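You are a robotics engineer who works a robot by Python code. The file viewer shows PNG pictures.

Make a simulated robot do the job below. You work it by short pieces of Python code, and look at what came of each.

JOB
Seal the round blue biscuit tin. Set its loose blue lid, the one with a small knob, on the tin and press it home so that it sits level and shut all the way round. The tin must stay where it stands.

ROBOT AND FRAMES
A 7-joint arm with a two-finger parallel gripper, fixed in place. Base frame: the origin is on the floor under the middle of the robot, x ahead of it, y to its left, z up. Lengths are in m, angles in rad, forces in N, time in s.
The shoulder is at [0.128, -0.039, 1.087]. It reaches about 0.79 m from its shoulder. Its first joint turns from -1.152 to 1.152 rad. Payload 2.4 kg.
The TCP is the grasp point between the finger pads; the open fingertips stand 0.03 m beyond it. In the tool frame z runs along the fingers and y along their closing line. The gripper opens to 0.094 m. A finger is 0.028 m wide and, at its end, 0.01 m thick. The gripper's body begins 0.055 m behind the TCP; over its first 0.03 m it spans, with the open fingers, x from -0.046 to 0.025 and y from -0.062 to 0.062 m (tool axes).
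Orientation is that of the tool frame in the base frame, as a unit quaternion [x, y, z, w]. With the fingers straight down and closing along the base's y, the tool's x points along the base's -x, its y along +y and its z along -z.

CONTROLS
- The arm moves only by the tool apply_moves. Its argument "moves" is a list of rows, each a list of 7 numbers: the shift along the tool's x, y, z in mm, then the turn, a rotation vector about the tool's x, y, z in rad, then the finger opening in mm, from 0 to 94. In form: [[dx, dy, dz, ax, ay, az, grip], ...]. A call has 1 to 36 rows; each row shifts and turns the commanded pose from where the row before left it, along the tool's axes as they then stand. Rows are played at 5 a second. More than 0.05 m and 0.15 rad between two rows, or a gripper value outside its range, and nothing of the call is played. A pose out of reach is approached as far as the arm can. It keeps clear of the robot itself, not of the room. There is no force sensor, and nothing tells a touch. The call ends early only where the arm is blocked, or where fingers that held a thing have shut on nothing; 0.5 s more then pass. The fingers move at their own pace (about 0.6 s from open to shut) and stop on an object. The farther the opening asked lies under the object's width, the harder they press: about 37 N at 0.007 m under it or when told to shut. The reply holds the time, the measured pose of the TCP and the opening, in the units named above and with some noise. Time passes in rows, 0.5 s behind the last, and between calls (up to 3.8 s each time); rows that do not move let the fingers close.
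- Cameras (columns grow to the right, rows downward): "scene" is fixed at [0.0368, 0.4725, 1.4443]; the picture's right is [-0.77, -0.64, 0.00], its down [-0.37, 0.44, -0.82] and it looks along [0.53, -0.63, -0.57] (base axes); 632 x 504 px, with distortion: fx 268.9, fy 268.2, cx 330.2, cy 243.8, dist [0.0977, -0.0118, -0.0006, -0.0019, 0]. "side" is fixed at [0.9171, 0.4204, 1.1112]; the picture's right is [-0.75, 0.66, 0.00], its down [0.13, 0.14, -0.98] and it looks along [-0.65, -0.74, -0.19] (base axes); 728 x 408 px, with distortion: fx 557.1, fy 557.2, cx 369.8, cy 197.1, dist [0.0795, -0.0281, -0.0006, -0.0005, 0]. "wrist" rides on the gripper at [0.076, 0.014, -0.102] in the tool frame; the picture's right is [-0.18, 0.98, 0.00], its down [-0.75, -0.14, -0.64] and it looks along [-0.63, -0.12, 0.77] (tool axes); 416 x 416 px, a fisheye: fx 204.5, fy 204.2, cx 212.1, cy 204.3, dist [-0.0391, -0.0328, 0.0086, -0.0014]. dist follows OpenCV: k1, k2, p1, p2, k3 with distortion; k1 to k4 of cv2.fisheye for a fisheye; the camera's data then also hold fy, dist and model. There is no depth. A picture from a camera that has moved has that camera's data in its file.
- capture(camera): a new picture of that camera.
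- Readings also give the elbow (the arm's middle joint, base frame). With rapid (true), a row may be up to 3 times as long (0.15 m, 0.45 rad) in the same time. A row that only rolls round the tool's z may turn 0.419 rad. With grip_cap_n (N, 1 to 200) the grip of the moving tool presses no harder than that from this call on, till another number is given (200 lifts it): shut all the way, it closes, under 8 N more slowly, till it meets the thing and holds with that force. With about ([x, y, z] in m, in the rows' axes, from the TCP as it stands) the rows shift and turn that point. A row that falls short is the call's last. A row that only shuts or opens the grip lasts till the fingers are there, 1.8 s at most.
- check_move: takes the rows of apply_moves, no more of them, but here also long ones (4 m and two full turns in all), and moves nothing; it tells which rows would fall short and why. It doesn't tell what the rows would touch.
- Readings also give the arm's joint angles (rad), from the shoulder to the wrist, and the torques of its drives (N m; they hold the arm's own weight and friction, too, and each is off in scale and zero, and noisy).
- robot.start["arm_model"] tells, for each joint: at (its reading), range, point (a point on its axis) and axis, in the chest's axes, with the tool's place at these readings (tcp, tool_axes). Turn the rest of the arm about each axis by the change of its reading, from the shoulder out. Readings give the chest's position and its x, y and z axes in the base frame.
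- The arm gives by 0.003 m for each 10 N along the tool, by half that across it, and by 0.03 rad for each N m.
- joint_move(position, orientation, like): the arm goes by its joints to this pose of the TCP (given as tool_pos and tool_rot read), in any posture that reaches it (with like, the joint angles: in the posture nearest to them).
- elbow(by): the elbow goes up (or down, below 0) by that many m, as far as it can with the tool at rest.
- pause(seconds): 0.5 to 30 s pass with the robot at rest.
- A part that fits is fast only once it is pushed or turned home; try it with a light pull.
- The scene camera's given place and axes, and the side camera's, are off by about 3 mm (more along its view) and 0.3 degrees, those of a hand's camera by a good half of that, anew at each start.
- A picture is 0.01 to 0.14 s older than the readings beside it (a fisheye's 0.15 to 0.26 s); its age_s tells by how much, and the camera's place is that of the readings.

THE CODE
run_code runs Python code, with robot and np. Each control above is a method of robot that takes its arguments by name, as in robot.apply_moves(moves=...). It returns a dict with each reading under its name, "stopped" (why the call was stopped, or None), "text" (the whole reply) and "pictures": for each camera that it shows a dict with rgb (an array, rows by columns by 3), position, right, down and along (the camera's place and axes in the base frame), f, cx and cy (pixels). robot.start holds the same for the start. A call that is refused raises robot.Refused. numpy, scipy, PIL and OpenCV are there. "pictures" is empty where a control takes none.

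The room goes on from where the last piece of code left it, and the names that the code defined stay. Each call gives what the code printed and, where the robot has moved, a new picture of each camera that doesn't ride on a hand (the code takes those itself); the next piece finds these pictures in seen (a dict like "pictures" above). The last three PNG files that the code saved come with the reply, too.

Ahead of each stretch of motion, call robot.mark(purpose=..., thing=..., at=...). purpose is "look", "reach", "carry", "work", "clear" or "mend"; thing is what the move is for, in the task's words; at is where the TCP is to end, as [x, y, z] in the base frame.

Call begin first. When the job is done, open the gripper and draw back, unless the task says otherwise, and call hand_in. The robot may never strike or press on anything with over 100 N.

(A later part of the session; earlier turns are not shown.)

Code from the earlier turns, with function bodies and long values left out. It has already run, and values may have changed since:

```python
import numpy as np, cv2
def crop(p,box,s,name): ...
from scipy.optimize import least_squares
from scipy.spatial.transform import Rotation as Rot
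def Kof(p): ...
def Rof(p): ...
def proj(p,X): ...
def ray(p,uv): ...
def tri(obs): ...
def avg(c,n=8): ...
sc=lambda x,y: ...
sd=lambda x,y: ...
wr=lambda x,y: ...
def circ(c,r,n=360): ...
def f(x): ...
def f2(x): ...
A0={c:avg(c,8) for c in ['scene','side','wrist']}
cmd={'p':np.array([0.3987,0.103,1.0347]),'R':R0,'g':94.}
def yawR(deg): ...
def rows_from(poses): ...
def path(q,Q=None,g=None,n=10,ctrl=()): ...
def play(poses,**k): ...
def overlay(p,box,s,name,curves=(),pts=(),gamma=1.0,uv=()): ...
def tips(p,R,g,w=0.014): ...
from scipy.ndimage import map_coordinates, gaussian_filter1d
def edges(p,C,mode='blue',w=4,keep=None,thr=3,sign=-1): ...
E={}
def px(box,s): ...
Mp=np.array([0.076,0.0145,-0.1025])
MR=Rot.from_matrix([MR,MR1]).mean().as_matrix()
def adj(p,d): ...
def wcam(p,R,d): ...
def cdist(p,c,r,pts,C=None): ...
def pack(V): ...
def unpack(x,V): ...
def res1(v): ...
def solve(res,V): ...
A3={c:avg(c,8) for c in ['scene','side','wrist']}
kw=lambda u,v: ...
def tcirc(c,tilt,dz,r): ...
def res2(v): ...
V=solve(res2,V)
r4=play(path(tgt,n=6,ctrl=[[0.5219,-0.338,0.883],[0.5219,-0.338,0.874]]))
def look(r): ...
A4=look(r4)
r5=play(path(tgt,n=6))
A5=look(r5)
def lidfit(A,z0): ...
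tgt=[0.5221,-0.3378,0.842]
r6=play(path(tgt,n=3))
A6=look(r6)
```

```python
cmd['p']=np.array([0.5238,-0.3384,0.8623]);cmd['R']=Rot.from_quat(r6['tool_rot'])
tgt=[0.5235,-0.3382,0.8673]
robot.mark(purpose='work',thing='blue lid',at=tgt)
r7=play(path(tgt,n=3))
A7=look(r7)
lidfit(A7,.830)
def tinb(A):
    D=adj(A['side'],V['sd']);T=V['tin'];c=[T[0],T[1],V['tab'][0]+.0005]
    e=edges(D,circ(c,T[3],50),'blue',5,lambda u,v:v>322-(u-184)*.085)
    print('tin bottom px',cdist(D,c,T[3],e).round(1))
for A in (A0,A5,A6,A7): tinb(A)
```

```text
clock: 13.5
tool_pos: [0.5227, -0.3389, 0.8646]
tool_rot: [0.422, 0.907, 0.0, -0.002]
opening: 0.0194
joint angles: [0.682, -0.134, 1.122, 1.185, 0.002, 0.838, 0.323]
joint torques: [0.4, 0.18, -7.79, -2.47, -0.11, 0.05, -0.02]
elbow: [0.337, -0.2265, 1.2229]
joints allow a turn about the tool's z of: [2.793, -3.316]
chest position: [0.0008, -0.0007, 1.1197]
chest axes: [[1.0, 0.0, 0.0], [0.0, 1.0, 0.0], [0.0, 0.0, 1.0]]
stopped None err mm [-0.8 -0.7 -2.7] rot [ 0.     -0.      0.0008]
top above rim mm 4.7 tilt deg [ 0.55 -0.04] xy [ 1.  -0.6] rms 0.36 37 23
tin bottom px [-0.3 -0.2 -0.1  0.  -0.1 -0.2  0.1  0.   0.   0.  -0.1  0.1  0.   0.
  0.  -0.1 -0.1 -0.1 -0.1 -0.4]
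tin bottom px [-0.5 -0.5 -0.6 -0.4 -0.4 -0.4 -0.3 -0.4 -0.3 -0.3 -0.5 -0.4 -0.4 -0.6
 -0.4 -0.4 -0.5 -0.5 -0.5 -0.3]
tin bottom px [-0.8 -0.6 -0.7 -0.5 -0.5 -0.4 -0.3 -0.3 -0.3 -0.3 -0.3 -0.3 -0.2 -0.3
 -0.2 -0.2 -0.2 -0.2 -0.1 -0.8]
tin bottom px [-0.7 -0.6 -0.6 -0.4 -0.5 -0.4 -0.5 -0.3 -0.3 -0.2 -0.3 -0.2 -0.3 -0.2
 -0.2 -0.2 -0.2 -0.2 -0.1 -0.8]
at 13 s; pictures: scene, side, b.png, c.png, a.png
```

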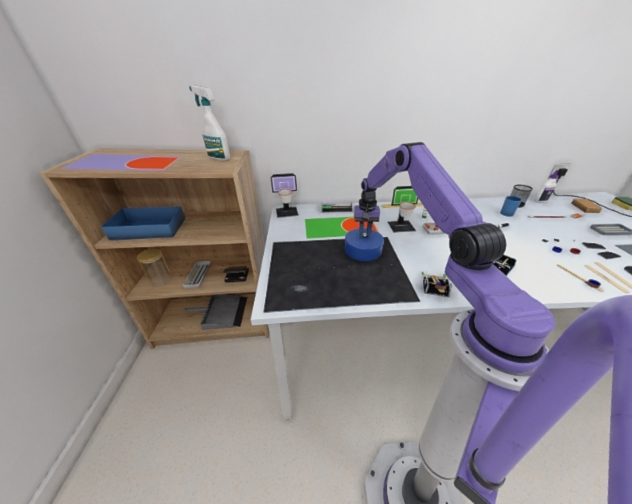

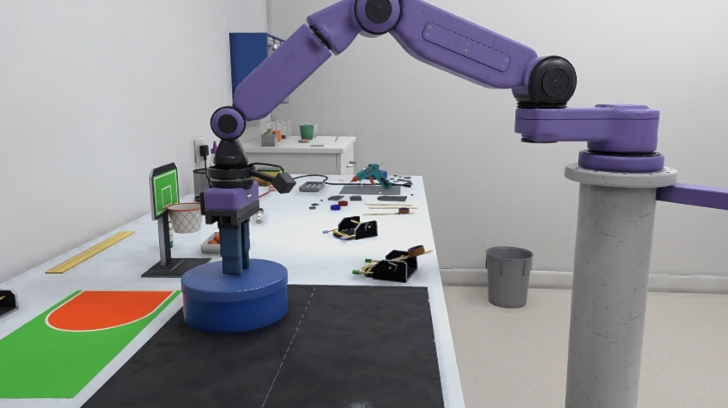

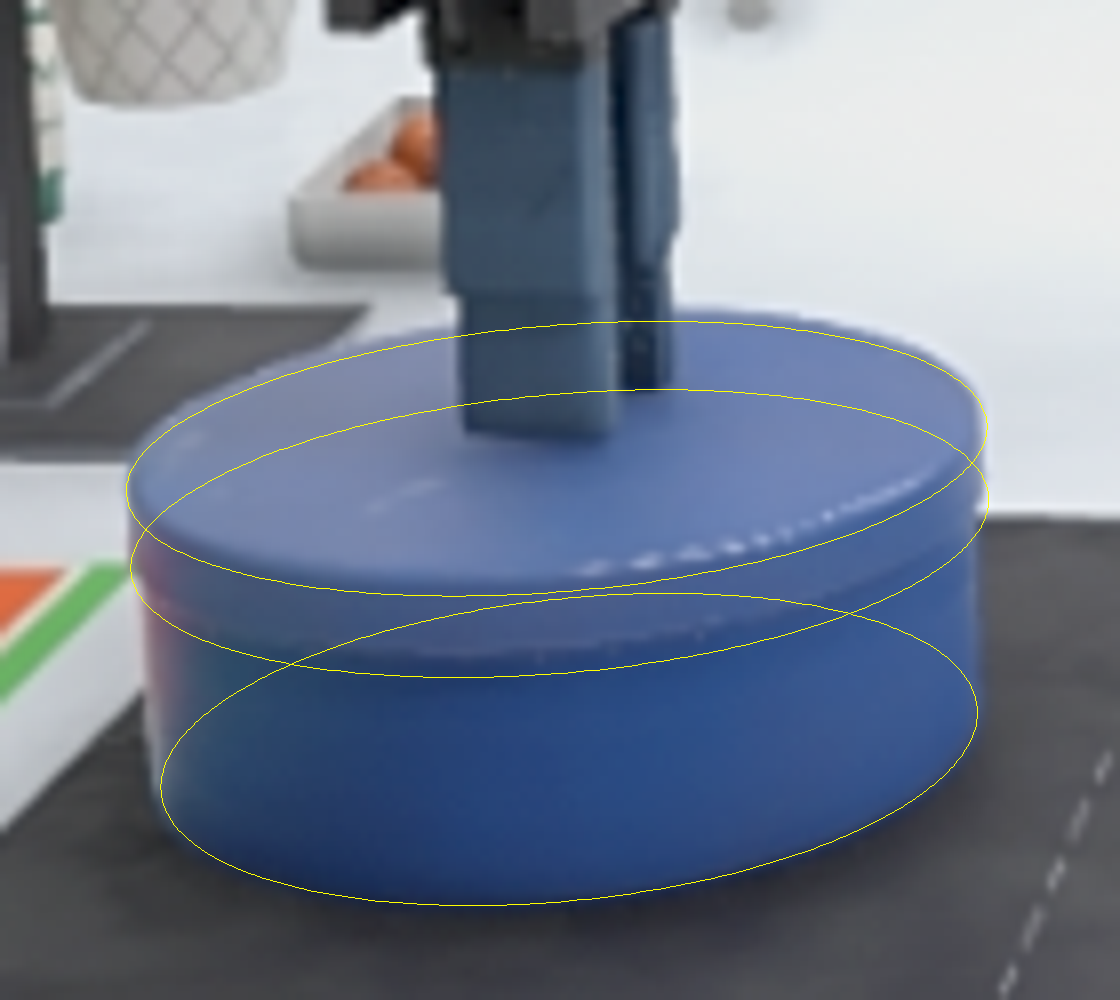

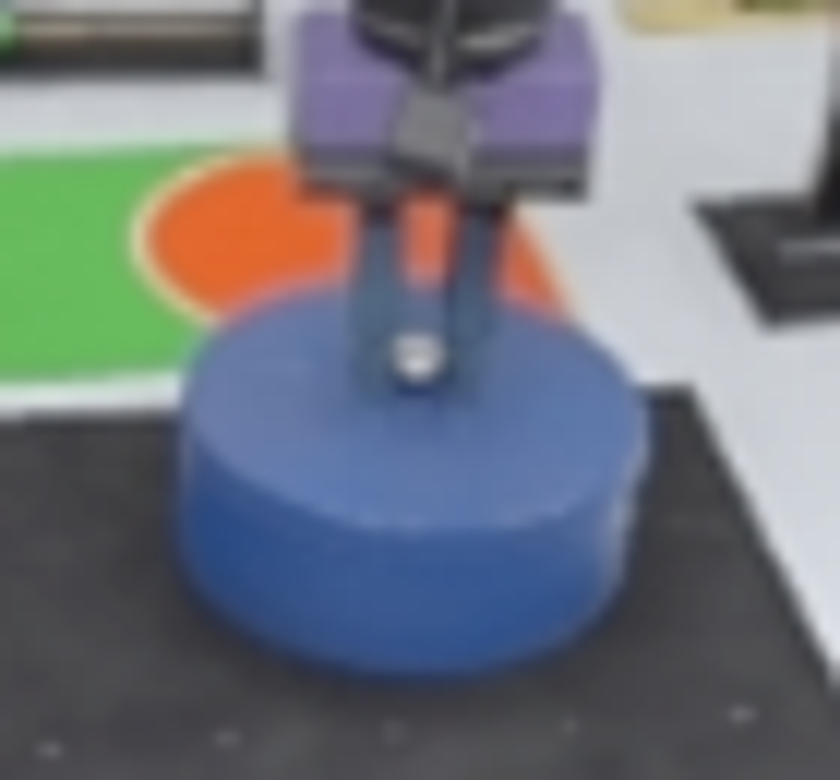

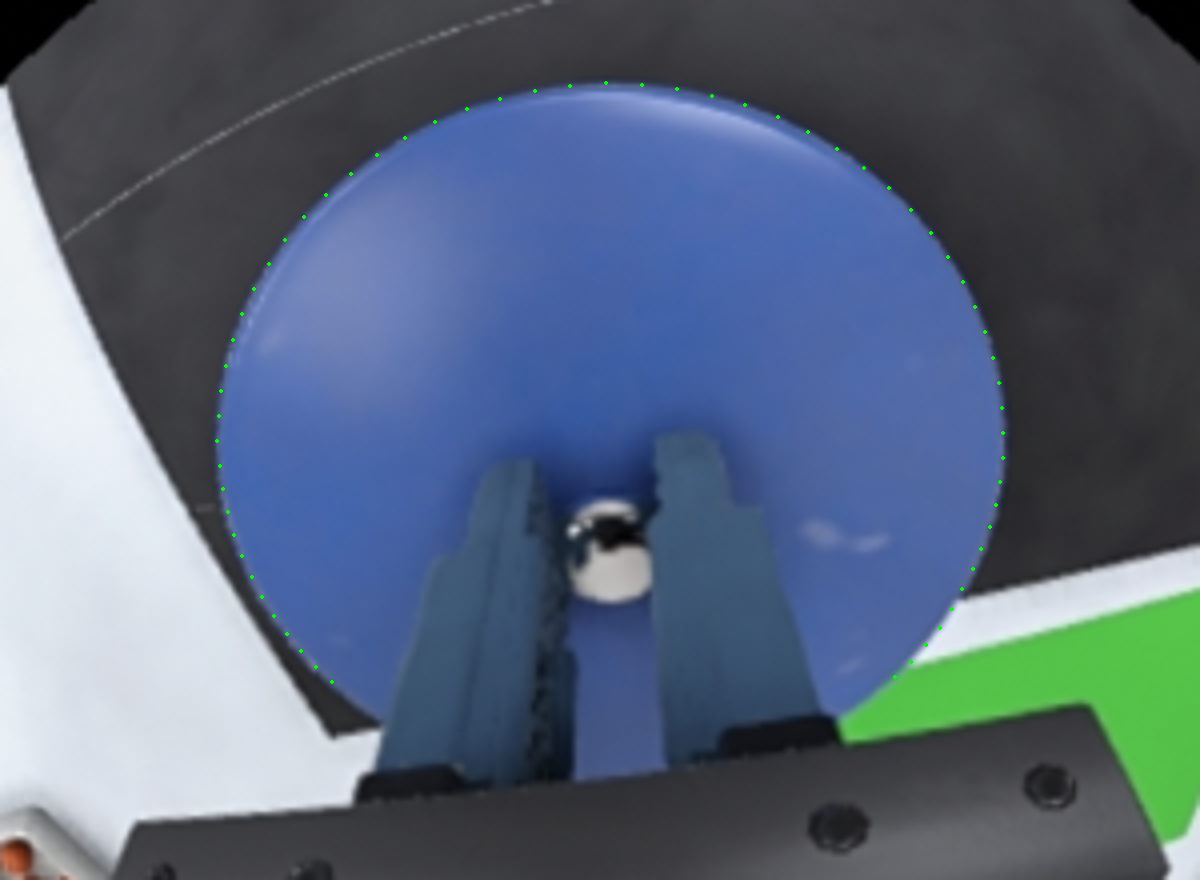

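```python
Rm=Rot.from_matrix(Rof(A7['wrist']).T@MR);pc=A7['wrist']['position']-Rm.apply(Mp);print(pc)
cmd['p']=(pc+np.array(r7['tool_pos']))/2+[0,0,.0003]
tgt=list(cmd['p']+[0,0,.005])
robot.mark(purpose='work',thing='blue lid',at=tgt)
r8=play(path(tgt,n=3))
A8=look(r8)
lidfit(A8,.833)
tinb(A8)
```

```text
[ 0.52269124 -0.33887518  0.86386074]
clock: 14.2
tool_pos: [0.5218, -0.3391, 0.8704]
tool_rot: [0.423, 0.906, 0.001, -0.001]
opening: 0.0194
joint angles: [0.682, -0.134, 1.107, 1.19, 0.002, 0.848, 0.323]
joint torques: [0.01, 0.03, -7.91, -2.82, 0.0, 0.1, -0.03]
elbow: [0.336, -0.2269, 1.2243]
joints allow a turn about the tool's z of: [2.793, -3.316]
chest position: [0.0008, -0.0007, 1.1197]
chest axes: [[1.0, 0.0, 0.0], [0.0, 1.0, 0.0], [0.0, 0.0, 1.0]]
stopped None err mm [-0.9 -0.2  0.9] rot [ 0.001  -0.0027 -0.0018]
top above rim mm 11.3 tilt deg [0.55 0.06] xy [ 1.2 -0.7] rms 0.68 37 25
tin bottom px [-0.6 -0.5 -0.6 -0.2 -0.4 -0.4 -0.4 -0.2 -0.2 -0.3 -0.3 -0.2 -0.1 -0.2
 -0.2 -0.2 -0.2 -0.1 -0.1 -0.8]
at 14 s; pictures: scene, side, b.png, c.png, a.png
```

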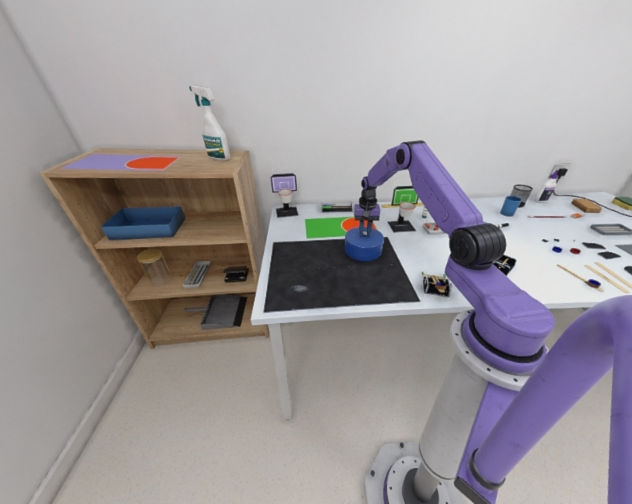

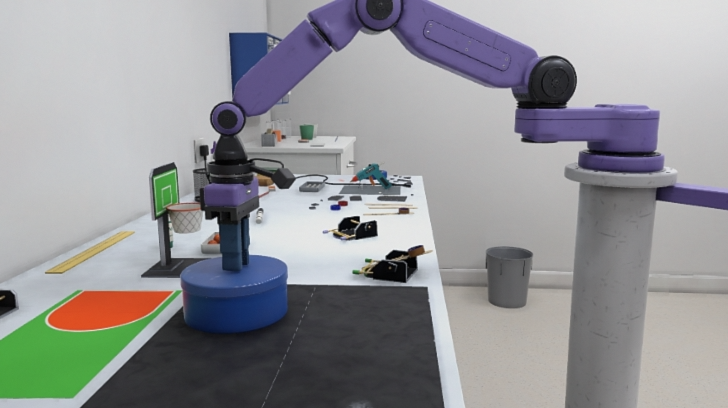

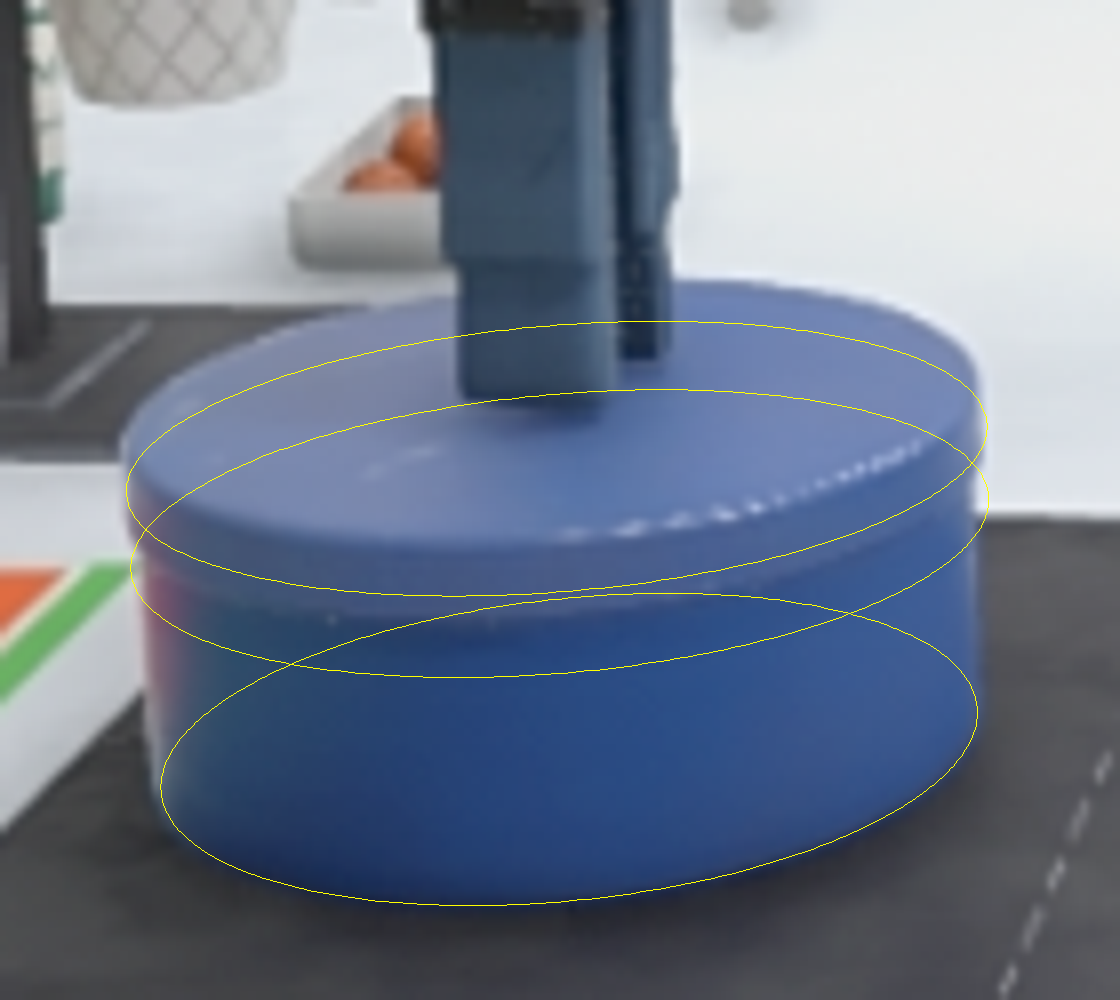

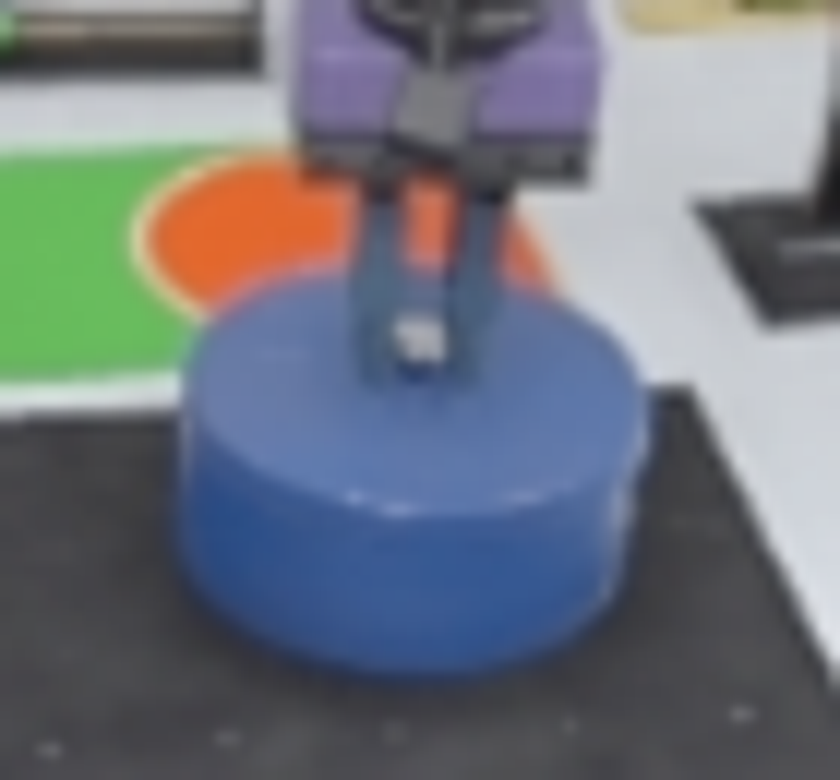

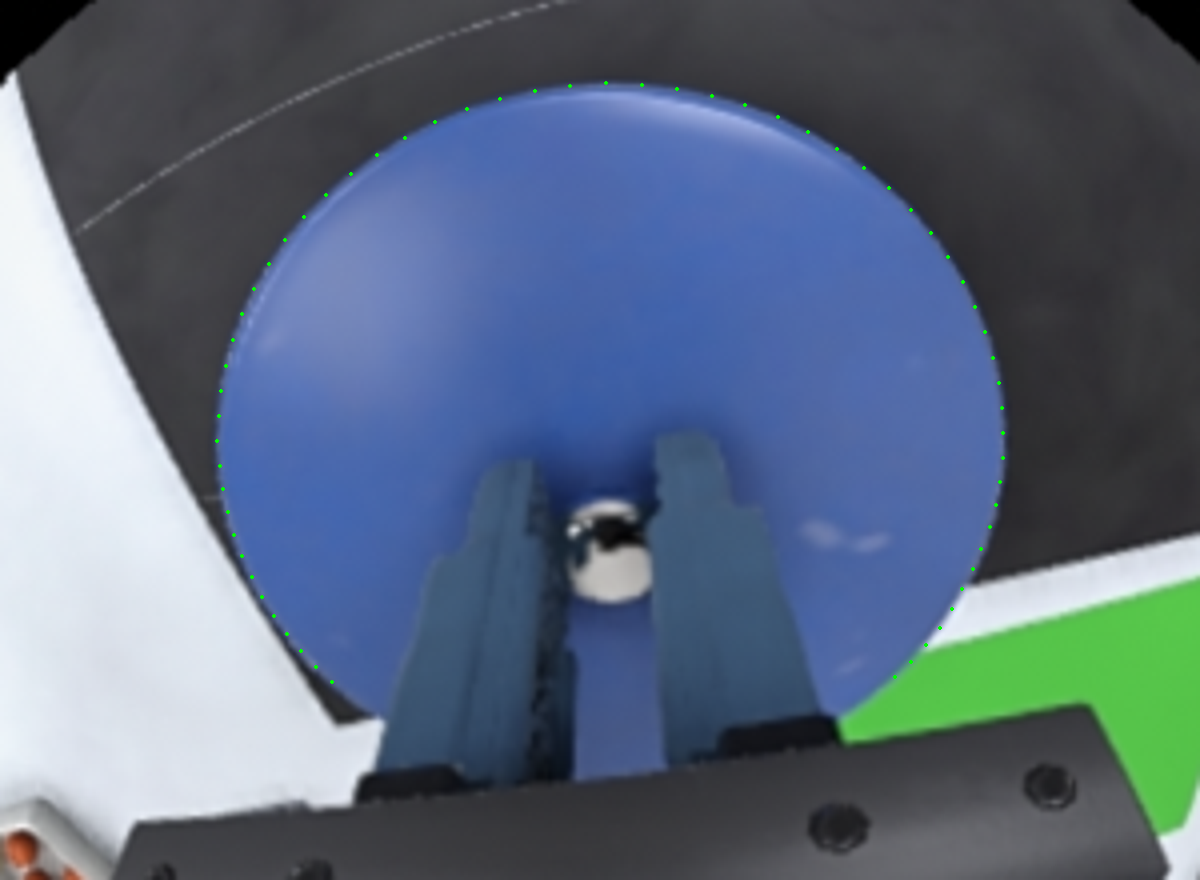

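```python
cmd['p']=cmd['p']+[0,0,.0006]
tgt=[0.5225,-0.3382,0.885]
robot.mark(purpose='mend',thing='blue lid',at=tgt)
r9=play(path(tgt,n=4))
A9=look(r9)
def fit9(A,z0):
    S=adj(A['scene'],V['sc']);D=adj(A['side'],V['sd']);T=V['tin'];L=V['lid'];h=L[2]-V['tab'][0];c=np.array([T[0]+.001,T[1],z0]);v0=proj(D,c)[0,1];s0=proj(S,c)[0,1]
    a=edges(D,circ(c,L[3],70),'lum',2,lambda u,v:v<v0-(u-235)*.075 and (u>253 or 200<u<218),sign=0)
    b=edges(D,circ(c-[0,0,h],L[3],60),'lum',2,lambda u,v:v>v0+14-(u-235)*.075)
    e=edges(S,circ(c,L[3],50),'blue',2,lambda u,v:v<s0 and (u>375 or u<357))
    f_=edges(S,circ(c-[0,0,h],L[3],40),'blue',1.5,lambda u,v:v>s0+8)
    def f(x):
        top=circ(x-[0,0,.0005],L[3]-.0005);bot=circ(x-[0,0,h],L[3])
        return np.r_[cdist(D,0,0,a,top),cdist(D,0,0,b,bot),cdist(S,0,0,e,top),cdist(S,0,0,f_,bot)]
    s=least_squares(f,c,x_scale=.001,loss='soft_l1',f_scale=.4);print('lid - tin0',((s.x-T[:3])*1000).round(1))
fit9(A3,.8527);fit9(A9,.8495)
# tin shift, by image alignment against the earlier hover
for cam,box in [('side',(180,296,292,336)),('scene',(343,250,386,264))]:
    a=A3[cam]['rgb'].astype(float);b=A9[cam]['rgb'].astype(float)
    yy,xx=np.mgrid[box[1]:box[3],box[0]:box[2]]
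    f=lambda x:np.concatenate([(map_coordinates(b[...,k],[yy+x[1],xx+x[0]],order=3)*x[2]-a[yy,xx,k]).ravel() for k in (2,)])
    print(cam,least_squares(f,[0.1,0.1,1],diff_step=1e-3,loss='soft_l1',f_scale=3).x)
Rm=Rot.from_matrix(Rof(A9['wrist']).T@MR);print(A9['wrist']['position']-Rm.apply(Mp))
T=V['tin'];c=T[:3]+[0,0,.0258]
cs=[circ(c,V['lid'][3]),circ(c-[0,0,.0151],V['lid'][3]),circ(T[:3],T[3])]
overlay(adj(A9['side'],V['sd']),(165,220,305,345),9,'b.png',cs,gamma=.7)
```

```text
clock: 15.3
tool_pos: [0.5225, -0.3373, 0.8859]
tool_rot: [0.423, 0.906, 0.001, -0.001]
opening: 0.0194
joint angles: [0.679, -0.134, 1.068, 1.206, 0.002, 0.871, 0.325]
joint torques: [-0.2, -0.01, -7.42, -3.12, -0.1, 0.1, 0.0]
elbow: [0.3327, -0.2223, 1.2387]
joints allow a turn about the tool's z of: [2.793, -3.316]
chest position: [0.0008, -0.0007, 1.1197]
chest axes: [[1.0, 0.0, 0.0], [0.0, 1.0, 0.0], [0.0, 0.0, 1.0]]
stopped None err mm [0.  0.9 0.9] rot [ 0.001  -0.0027 -0.0018]
lid - tin0 [ 1.2 -1.2 29.1]
lid - tin0 [ 0.7  0.3 26.5]
side [-0.27299196  0.30091091  0.99854461]
scene [-0.25504869  0.02475677  1.00119978]
[ 0.52262266 -0.33798721  0.88614377]
at 15 s; pictures: scene, side, c.png, a.png, b.png
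```

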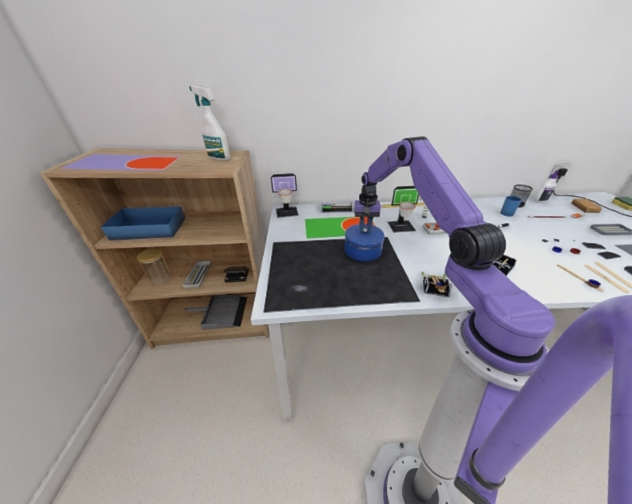

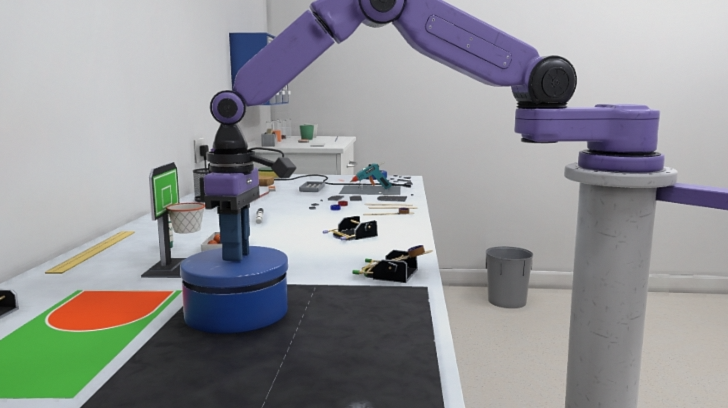

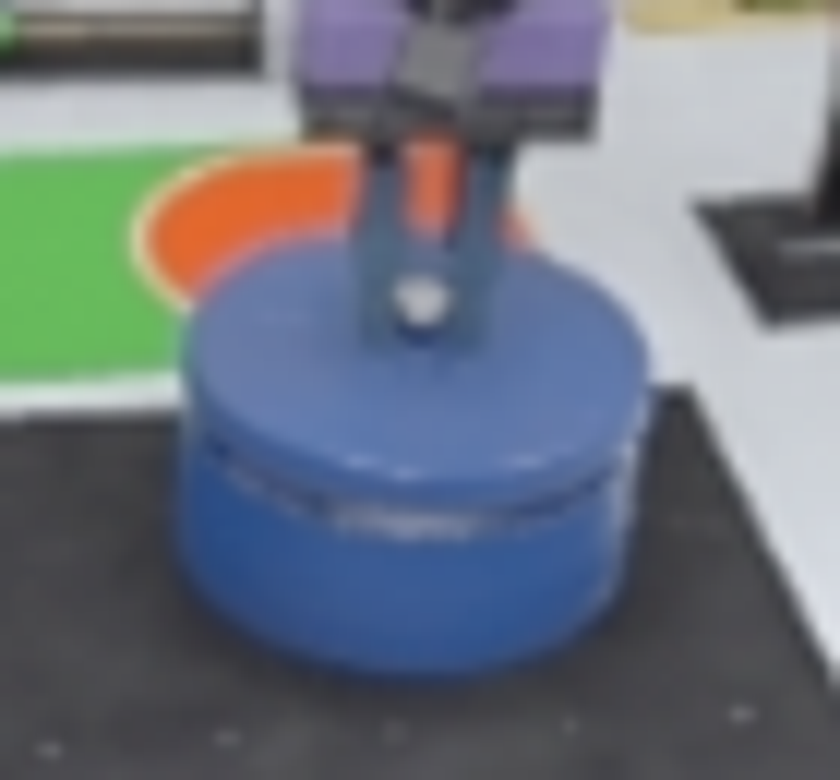

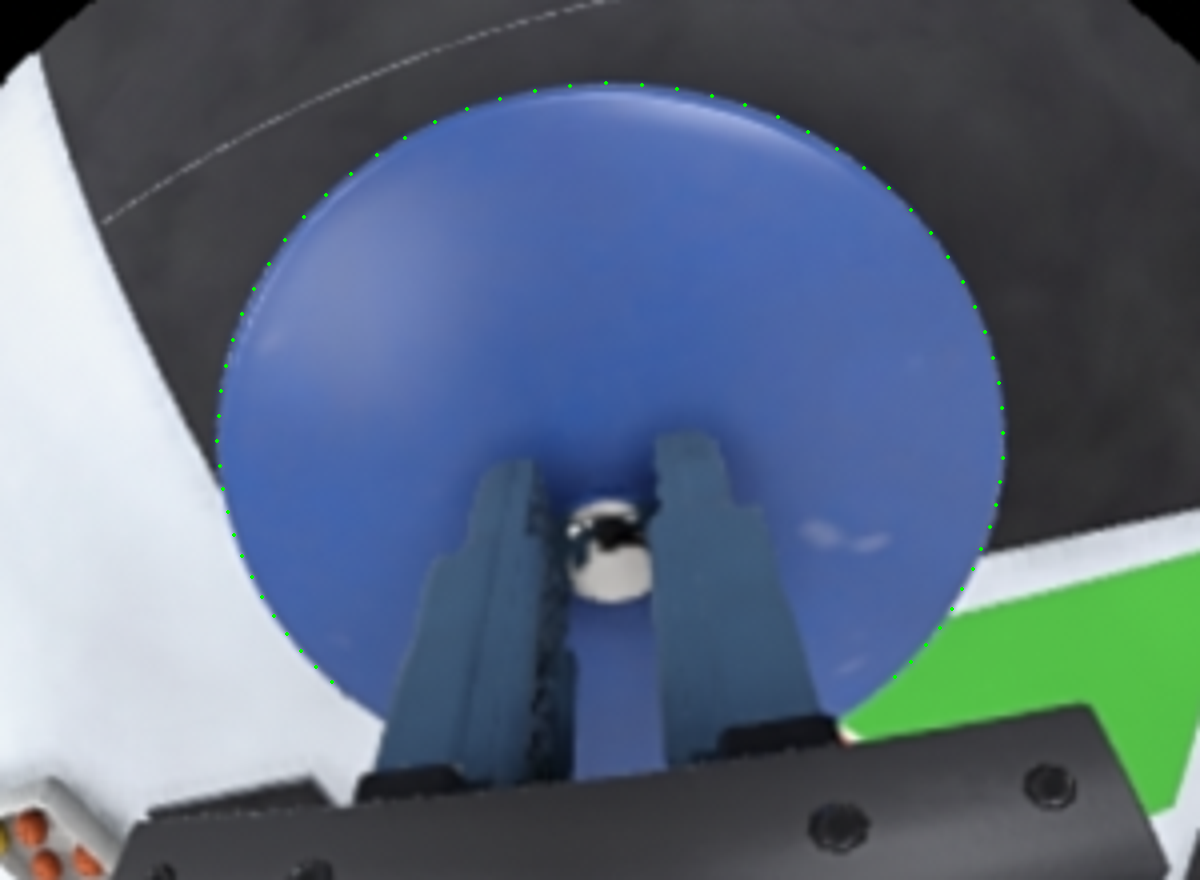

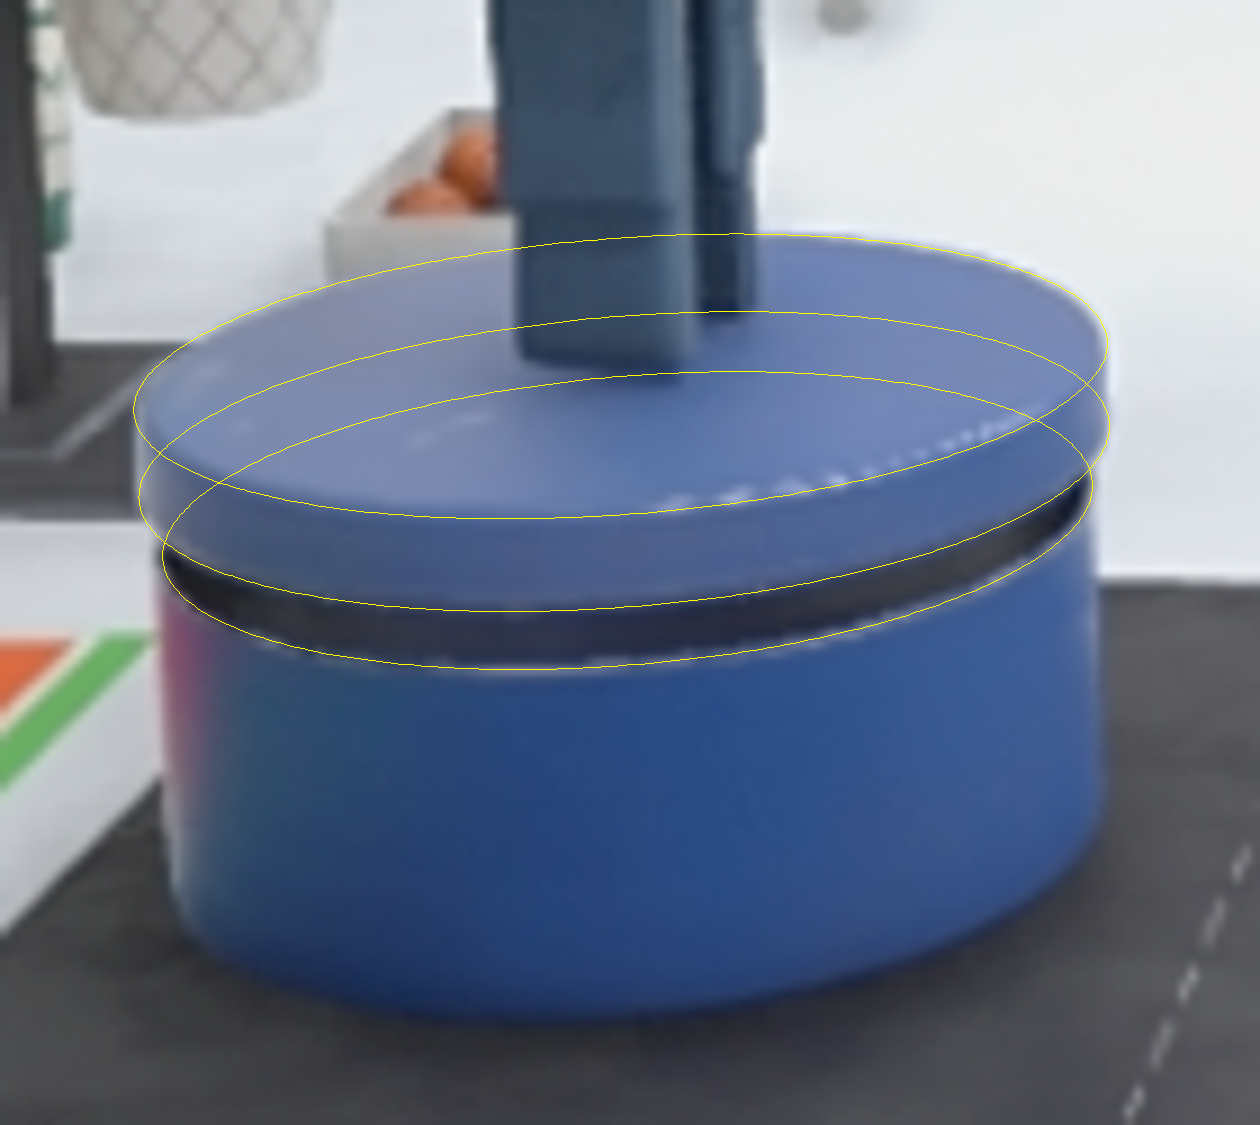

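```python
xy=np.array([0.5224,-0.3381])
zs=[.882,.876,.869,.863,.857,.850,.843,.837,.835,.835]
robot.mark(purpose='work',thing='blue lid',at=[*xy,0.860])
r10=play([(np.r_[xy,z],cmd['R'],0.) for z in zs])
A10=look(r10)
lidfit(A10,.826);tinb(A10)
def campos(A):
    Rm=Rot.from_matrix(Rof(A['wrist']).T@MR);return A['wrist']['position']-Rm.apply(Mp)
print(campos(A10))
```

```text
clock: 17.4
tool_pos: [0.5242, -0.3394, 0.8621]
tool_rot: [0.423, 0.906, 0.001, -0.001]
opening: 0.0194
joint angles: [0.67, -0.12, 1.133, 1.169, 0.002, 0.843, 0.321]
joint torques: [-0.3, -0.06, -6.23, -1.99, -0.14, -0.38, 0.05]
elbow: [0.3416, -0.2282, 1.2198]
joints allow a turn about the tool's z of: [2.793, -3.316]
chest position: [0.0007, -0.0006, 1.1197]
chest axes: [[1.0, 0.0, 0.0001], [0.0, 1.0, -0.0001], [-0.0001, 0.0001, 1.0]]
stopped in row 9: the arm was blocked; the commanded pose is now the measured one
stopped stopped in row 9: the arm was blocked; the commanded pose is now the measured one err mm [ 1.8 -1.3 27.1] rot [ 0.001  -0.0027 -0.0018]
top above rim mm 3.5 tilt deg [ 0.5  -0.07] xy [ 2.9 -0.7] rms 0.79 36 25
tin bottom px [-1.2 -1.2 -0.9 -0.8 -0.7 -0.7 -0.5 -0.3 -0.2 -0.2 -0.2 -0.1  0.  -0.1
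  0.1  0.2  0.3  0.4  0.5 -1.6]
[ 0.52364135 -0.33919739  0.86236633]
at 17 s; pictures: scene, side, b.png, c.png, a.png
```

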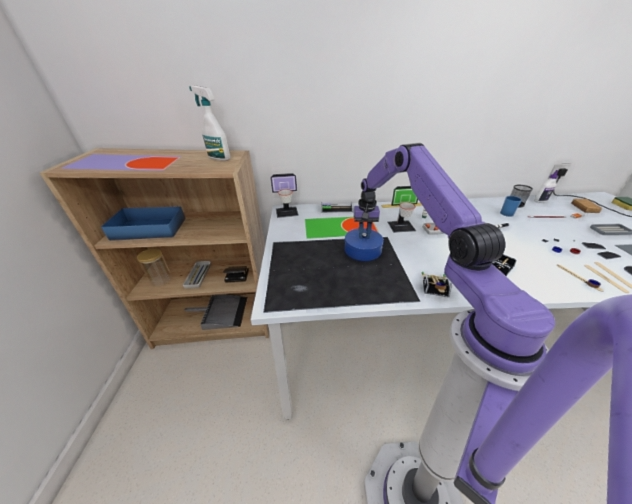

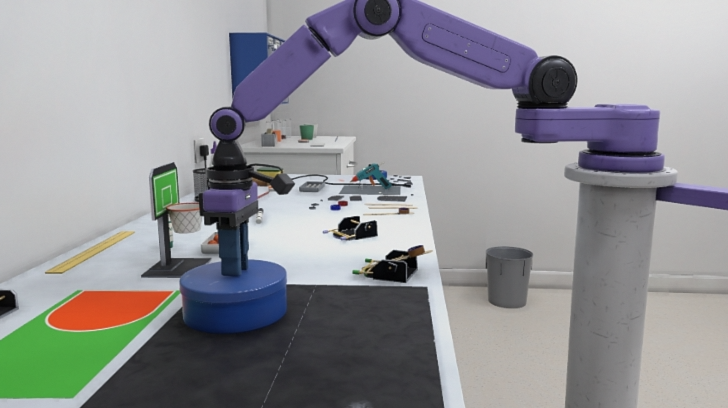

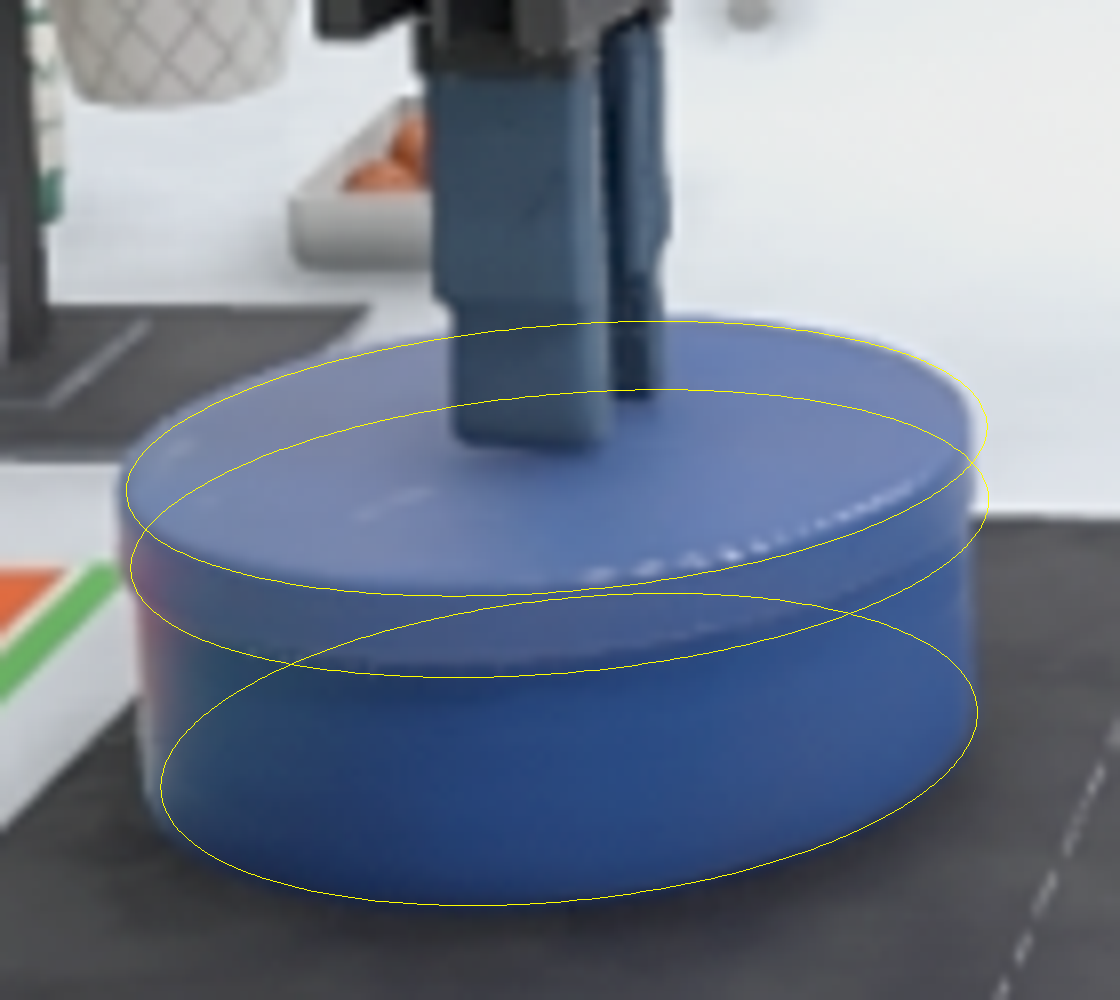

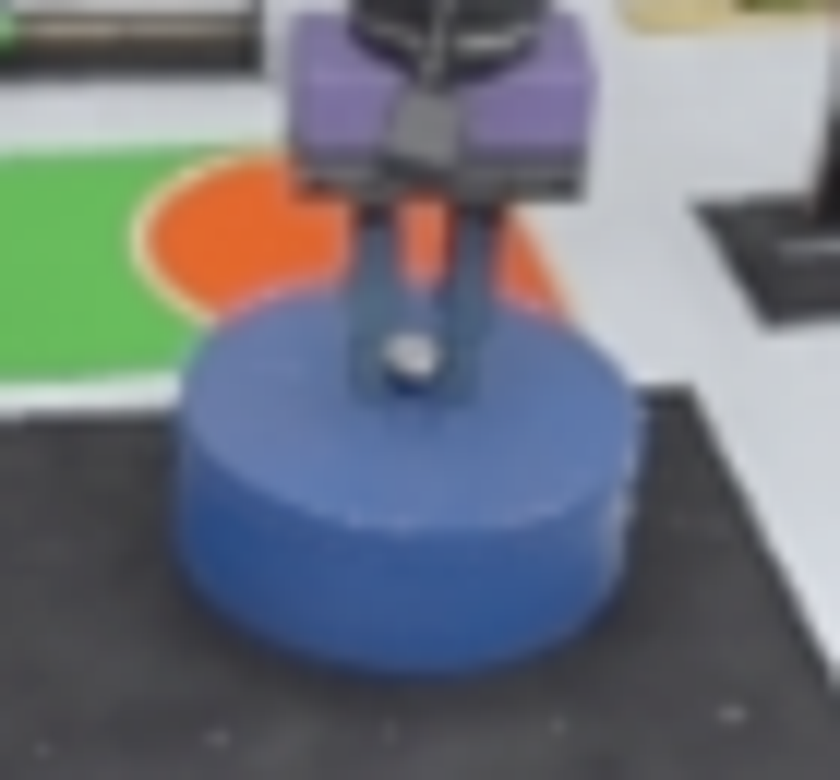

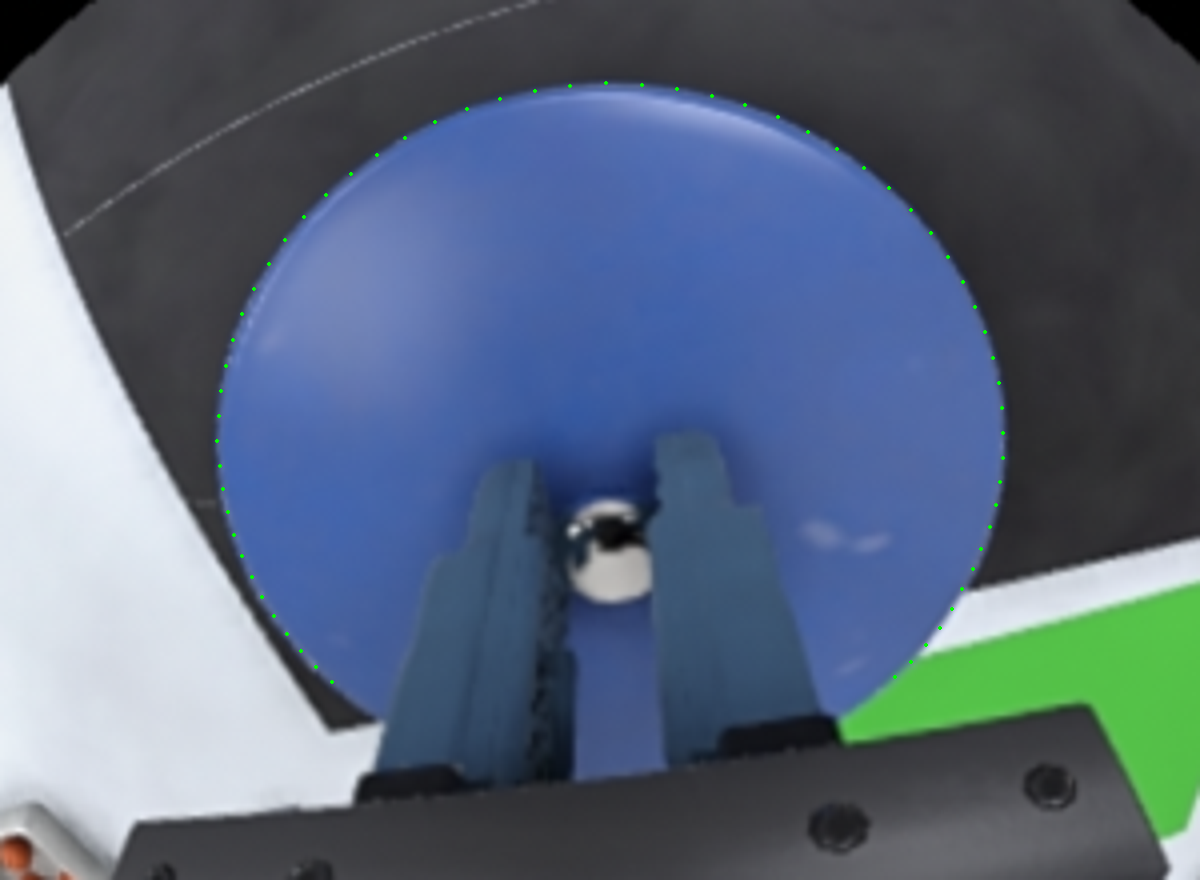

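```python
tinb(A3);tinb(A4)
cmd['p']=np.array([0.524,-0.3393,0.860]);cmd['R']=Rot.from_quat(r10['tool_rot'])
tgt=[0.524,-0.3393,0.868]
robot.mark(purpose='work',thing='blue lid',at=tgt)
r11=play(path(tgt,n=4))
A11=look(r11)
lidfit(A11,.832);tinb(A11);print(campos(A11))
```

```text
tin bottom px [-0.2 -0.2 -0.1 -0.1 -0.1  0.   0.2  0.1  0.   0.1 -0.1  0.   0.   0.
  0.  -0.1 -0.1  0.   0.  -0.4]
tin bottom px [-0.3 -0.1 -0.2 -0.1 -0.1 -0.1  0.1  0.1 -0.1 -0.1 -0.1 -0.1 -0.1 -0.1
 -0.1 -0.1 -0.2 -0.1 -0.1 -0.4]
clock: 18.3
tool_pos: [0.5247, -0.3401, 0.8678]
tool_rot: [0.423, 0.906, 0.001, -0.001]
opening: 0.0194
joint angles: [0.67, -0.12, 1.117, 1.18, 0.002, 0.85, 0.323]
joint torques: [0.05, -0.04, -7.53, -2.81, 0.01, 0.11, -0.01]
elbow: [0.3396, -0.2242, 1.2245]
joints allow a turn about the tool's z of: [2.793, -3.316]
chest position: [0.0008, -0.0007, 1.1197]
chest axes: [[1.0, 0.0, 0.0], [0.0, 1.0, 0.0], [0.0, 0.0, 1.0]]
stopped None err mm [ 0.7 -0.8 -0.2] rot [0. 0. 0.]
top above rim mm 8.7 tilt deg [ 0.23 -0.07] xy [ 2.6 -0.8] rms 0.77 37 25
tin bottom px [-1.4 -1.  -0.9 -0.6 -0.8 -0.5 -0.4 -0.3 -0.3 -0.2 -0.3 -0.2 -0.1  0.
  0.1  0.1  0.3  0.4  0.6 -1.7]
[ 0.52525052 -0.33977802  0.86745699]
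at 18 s; pictures: scene, side, b.png, c.png, a.png
```

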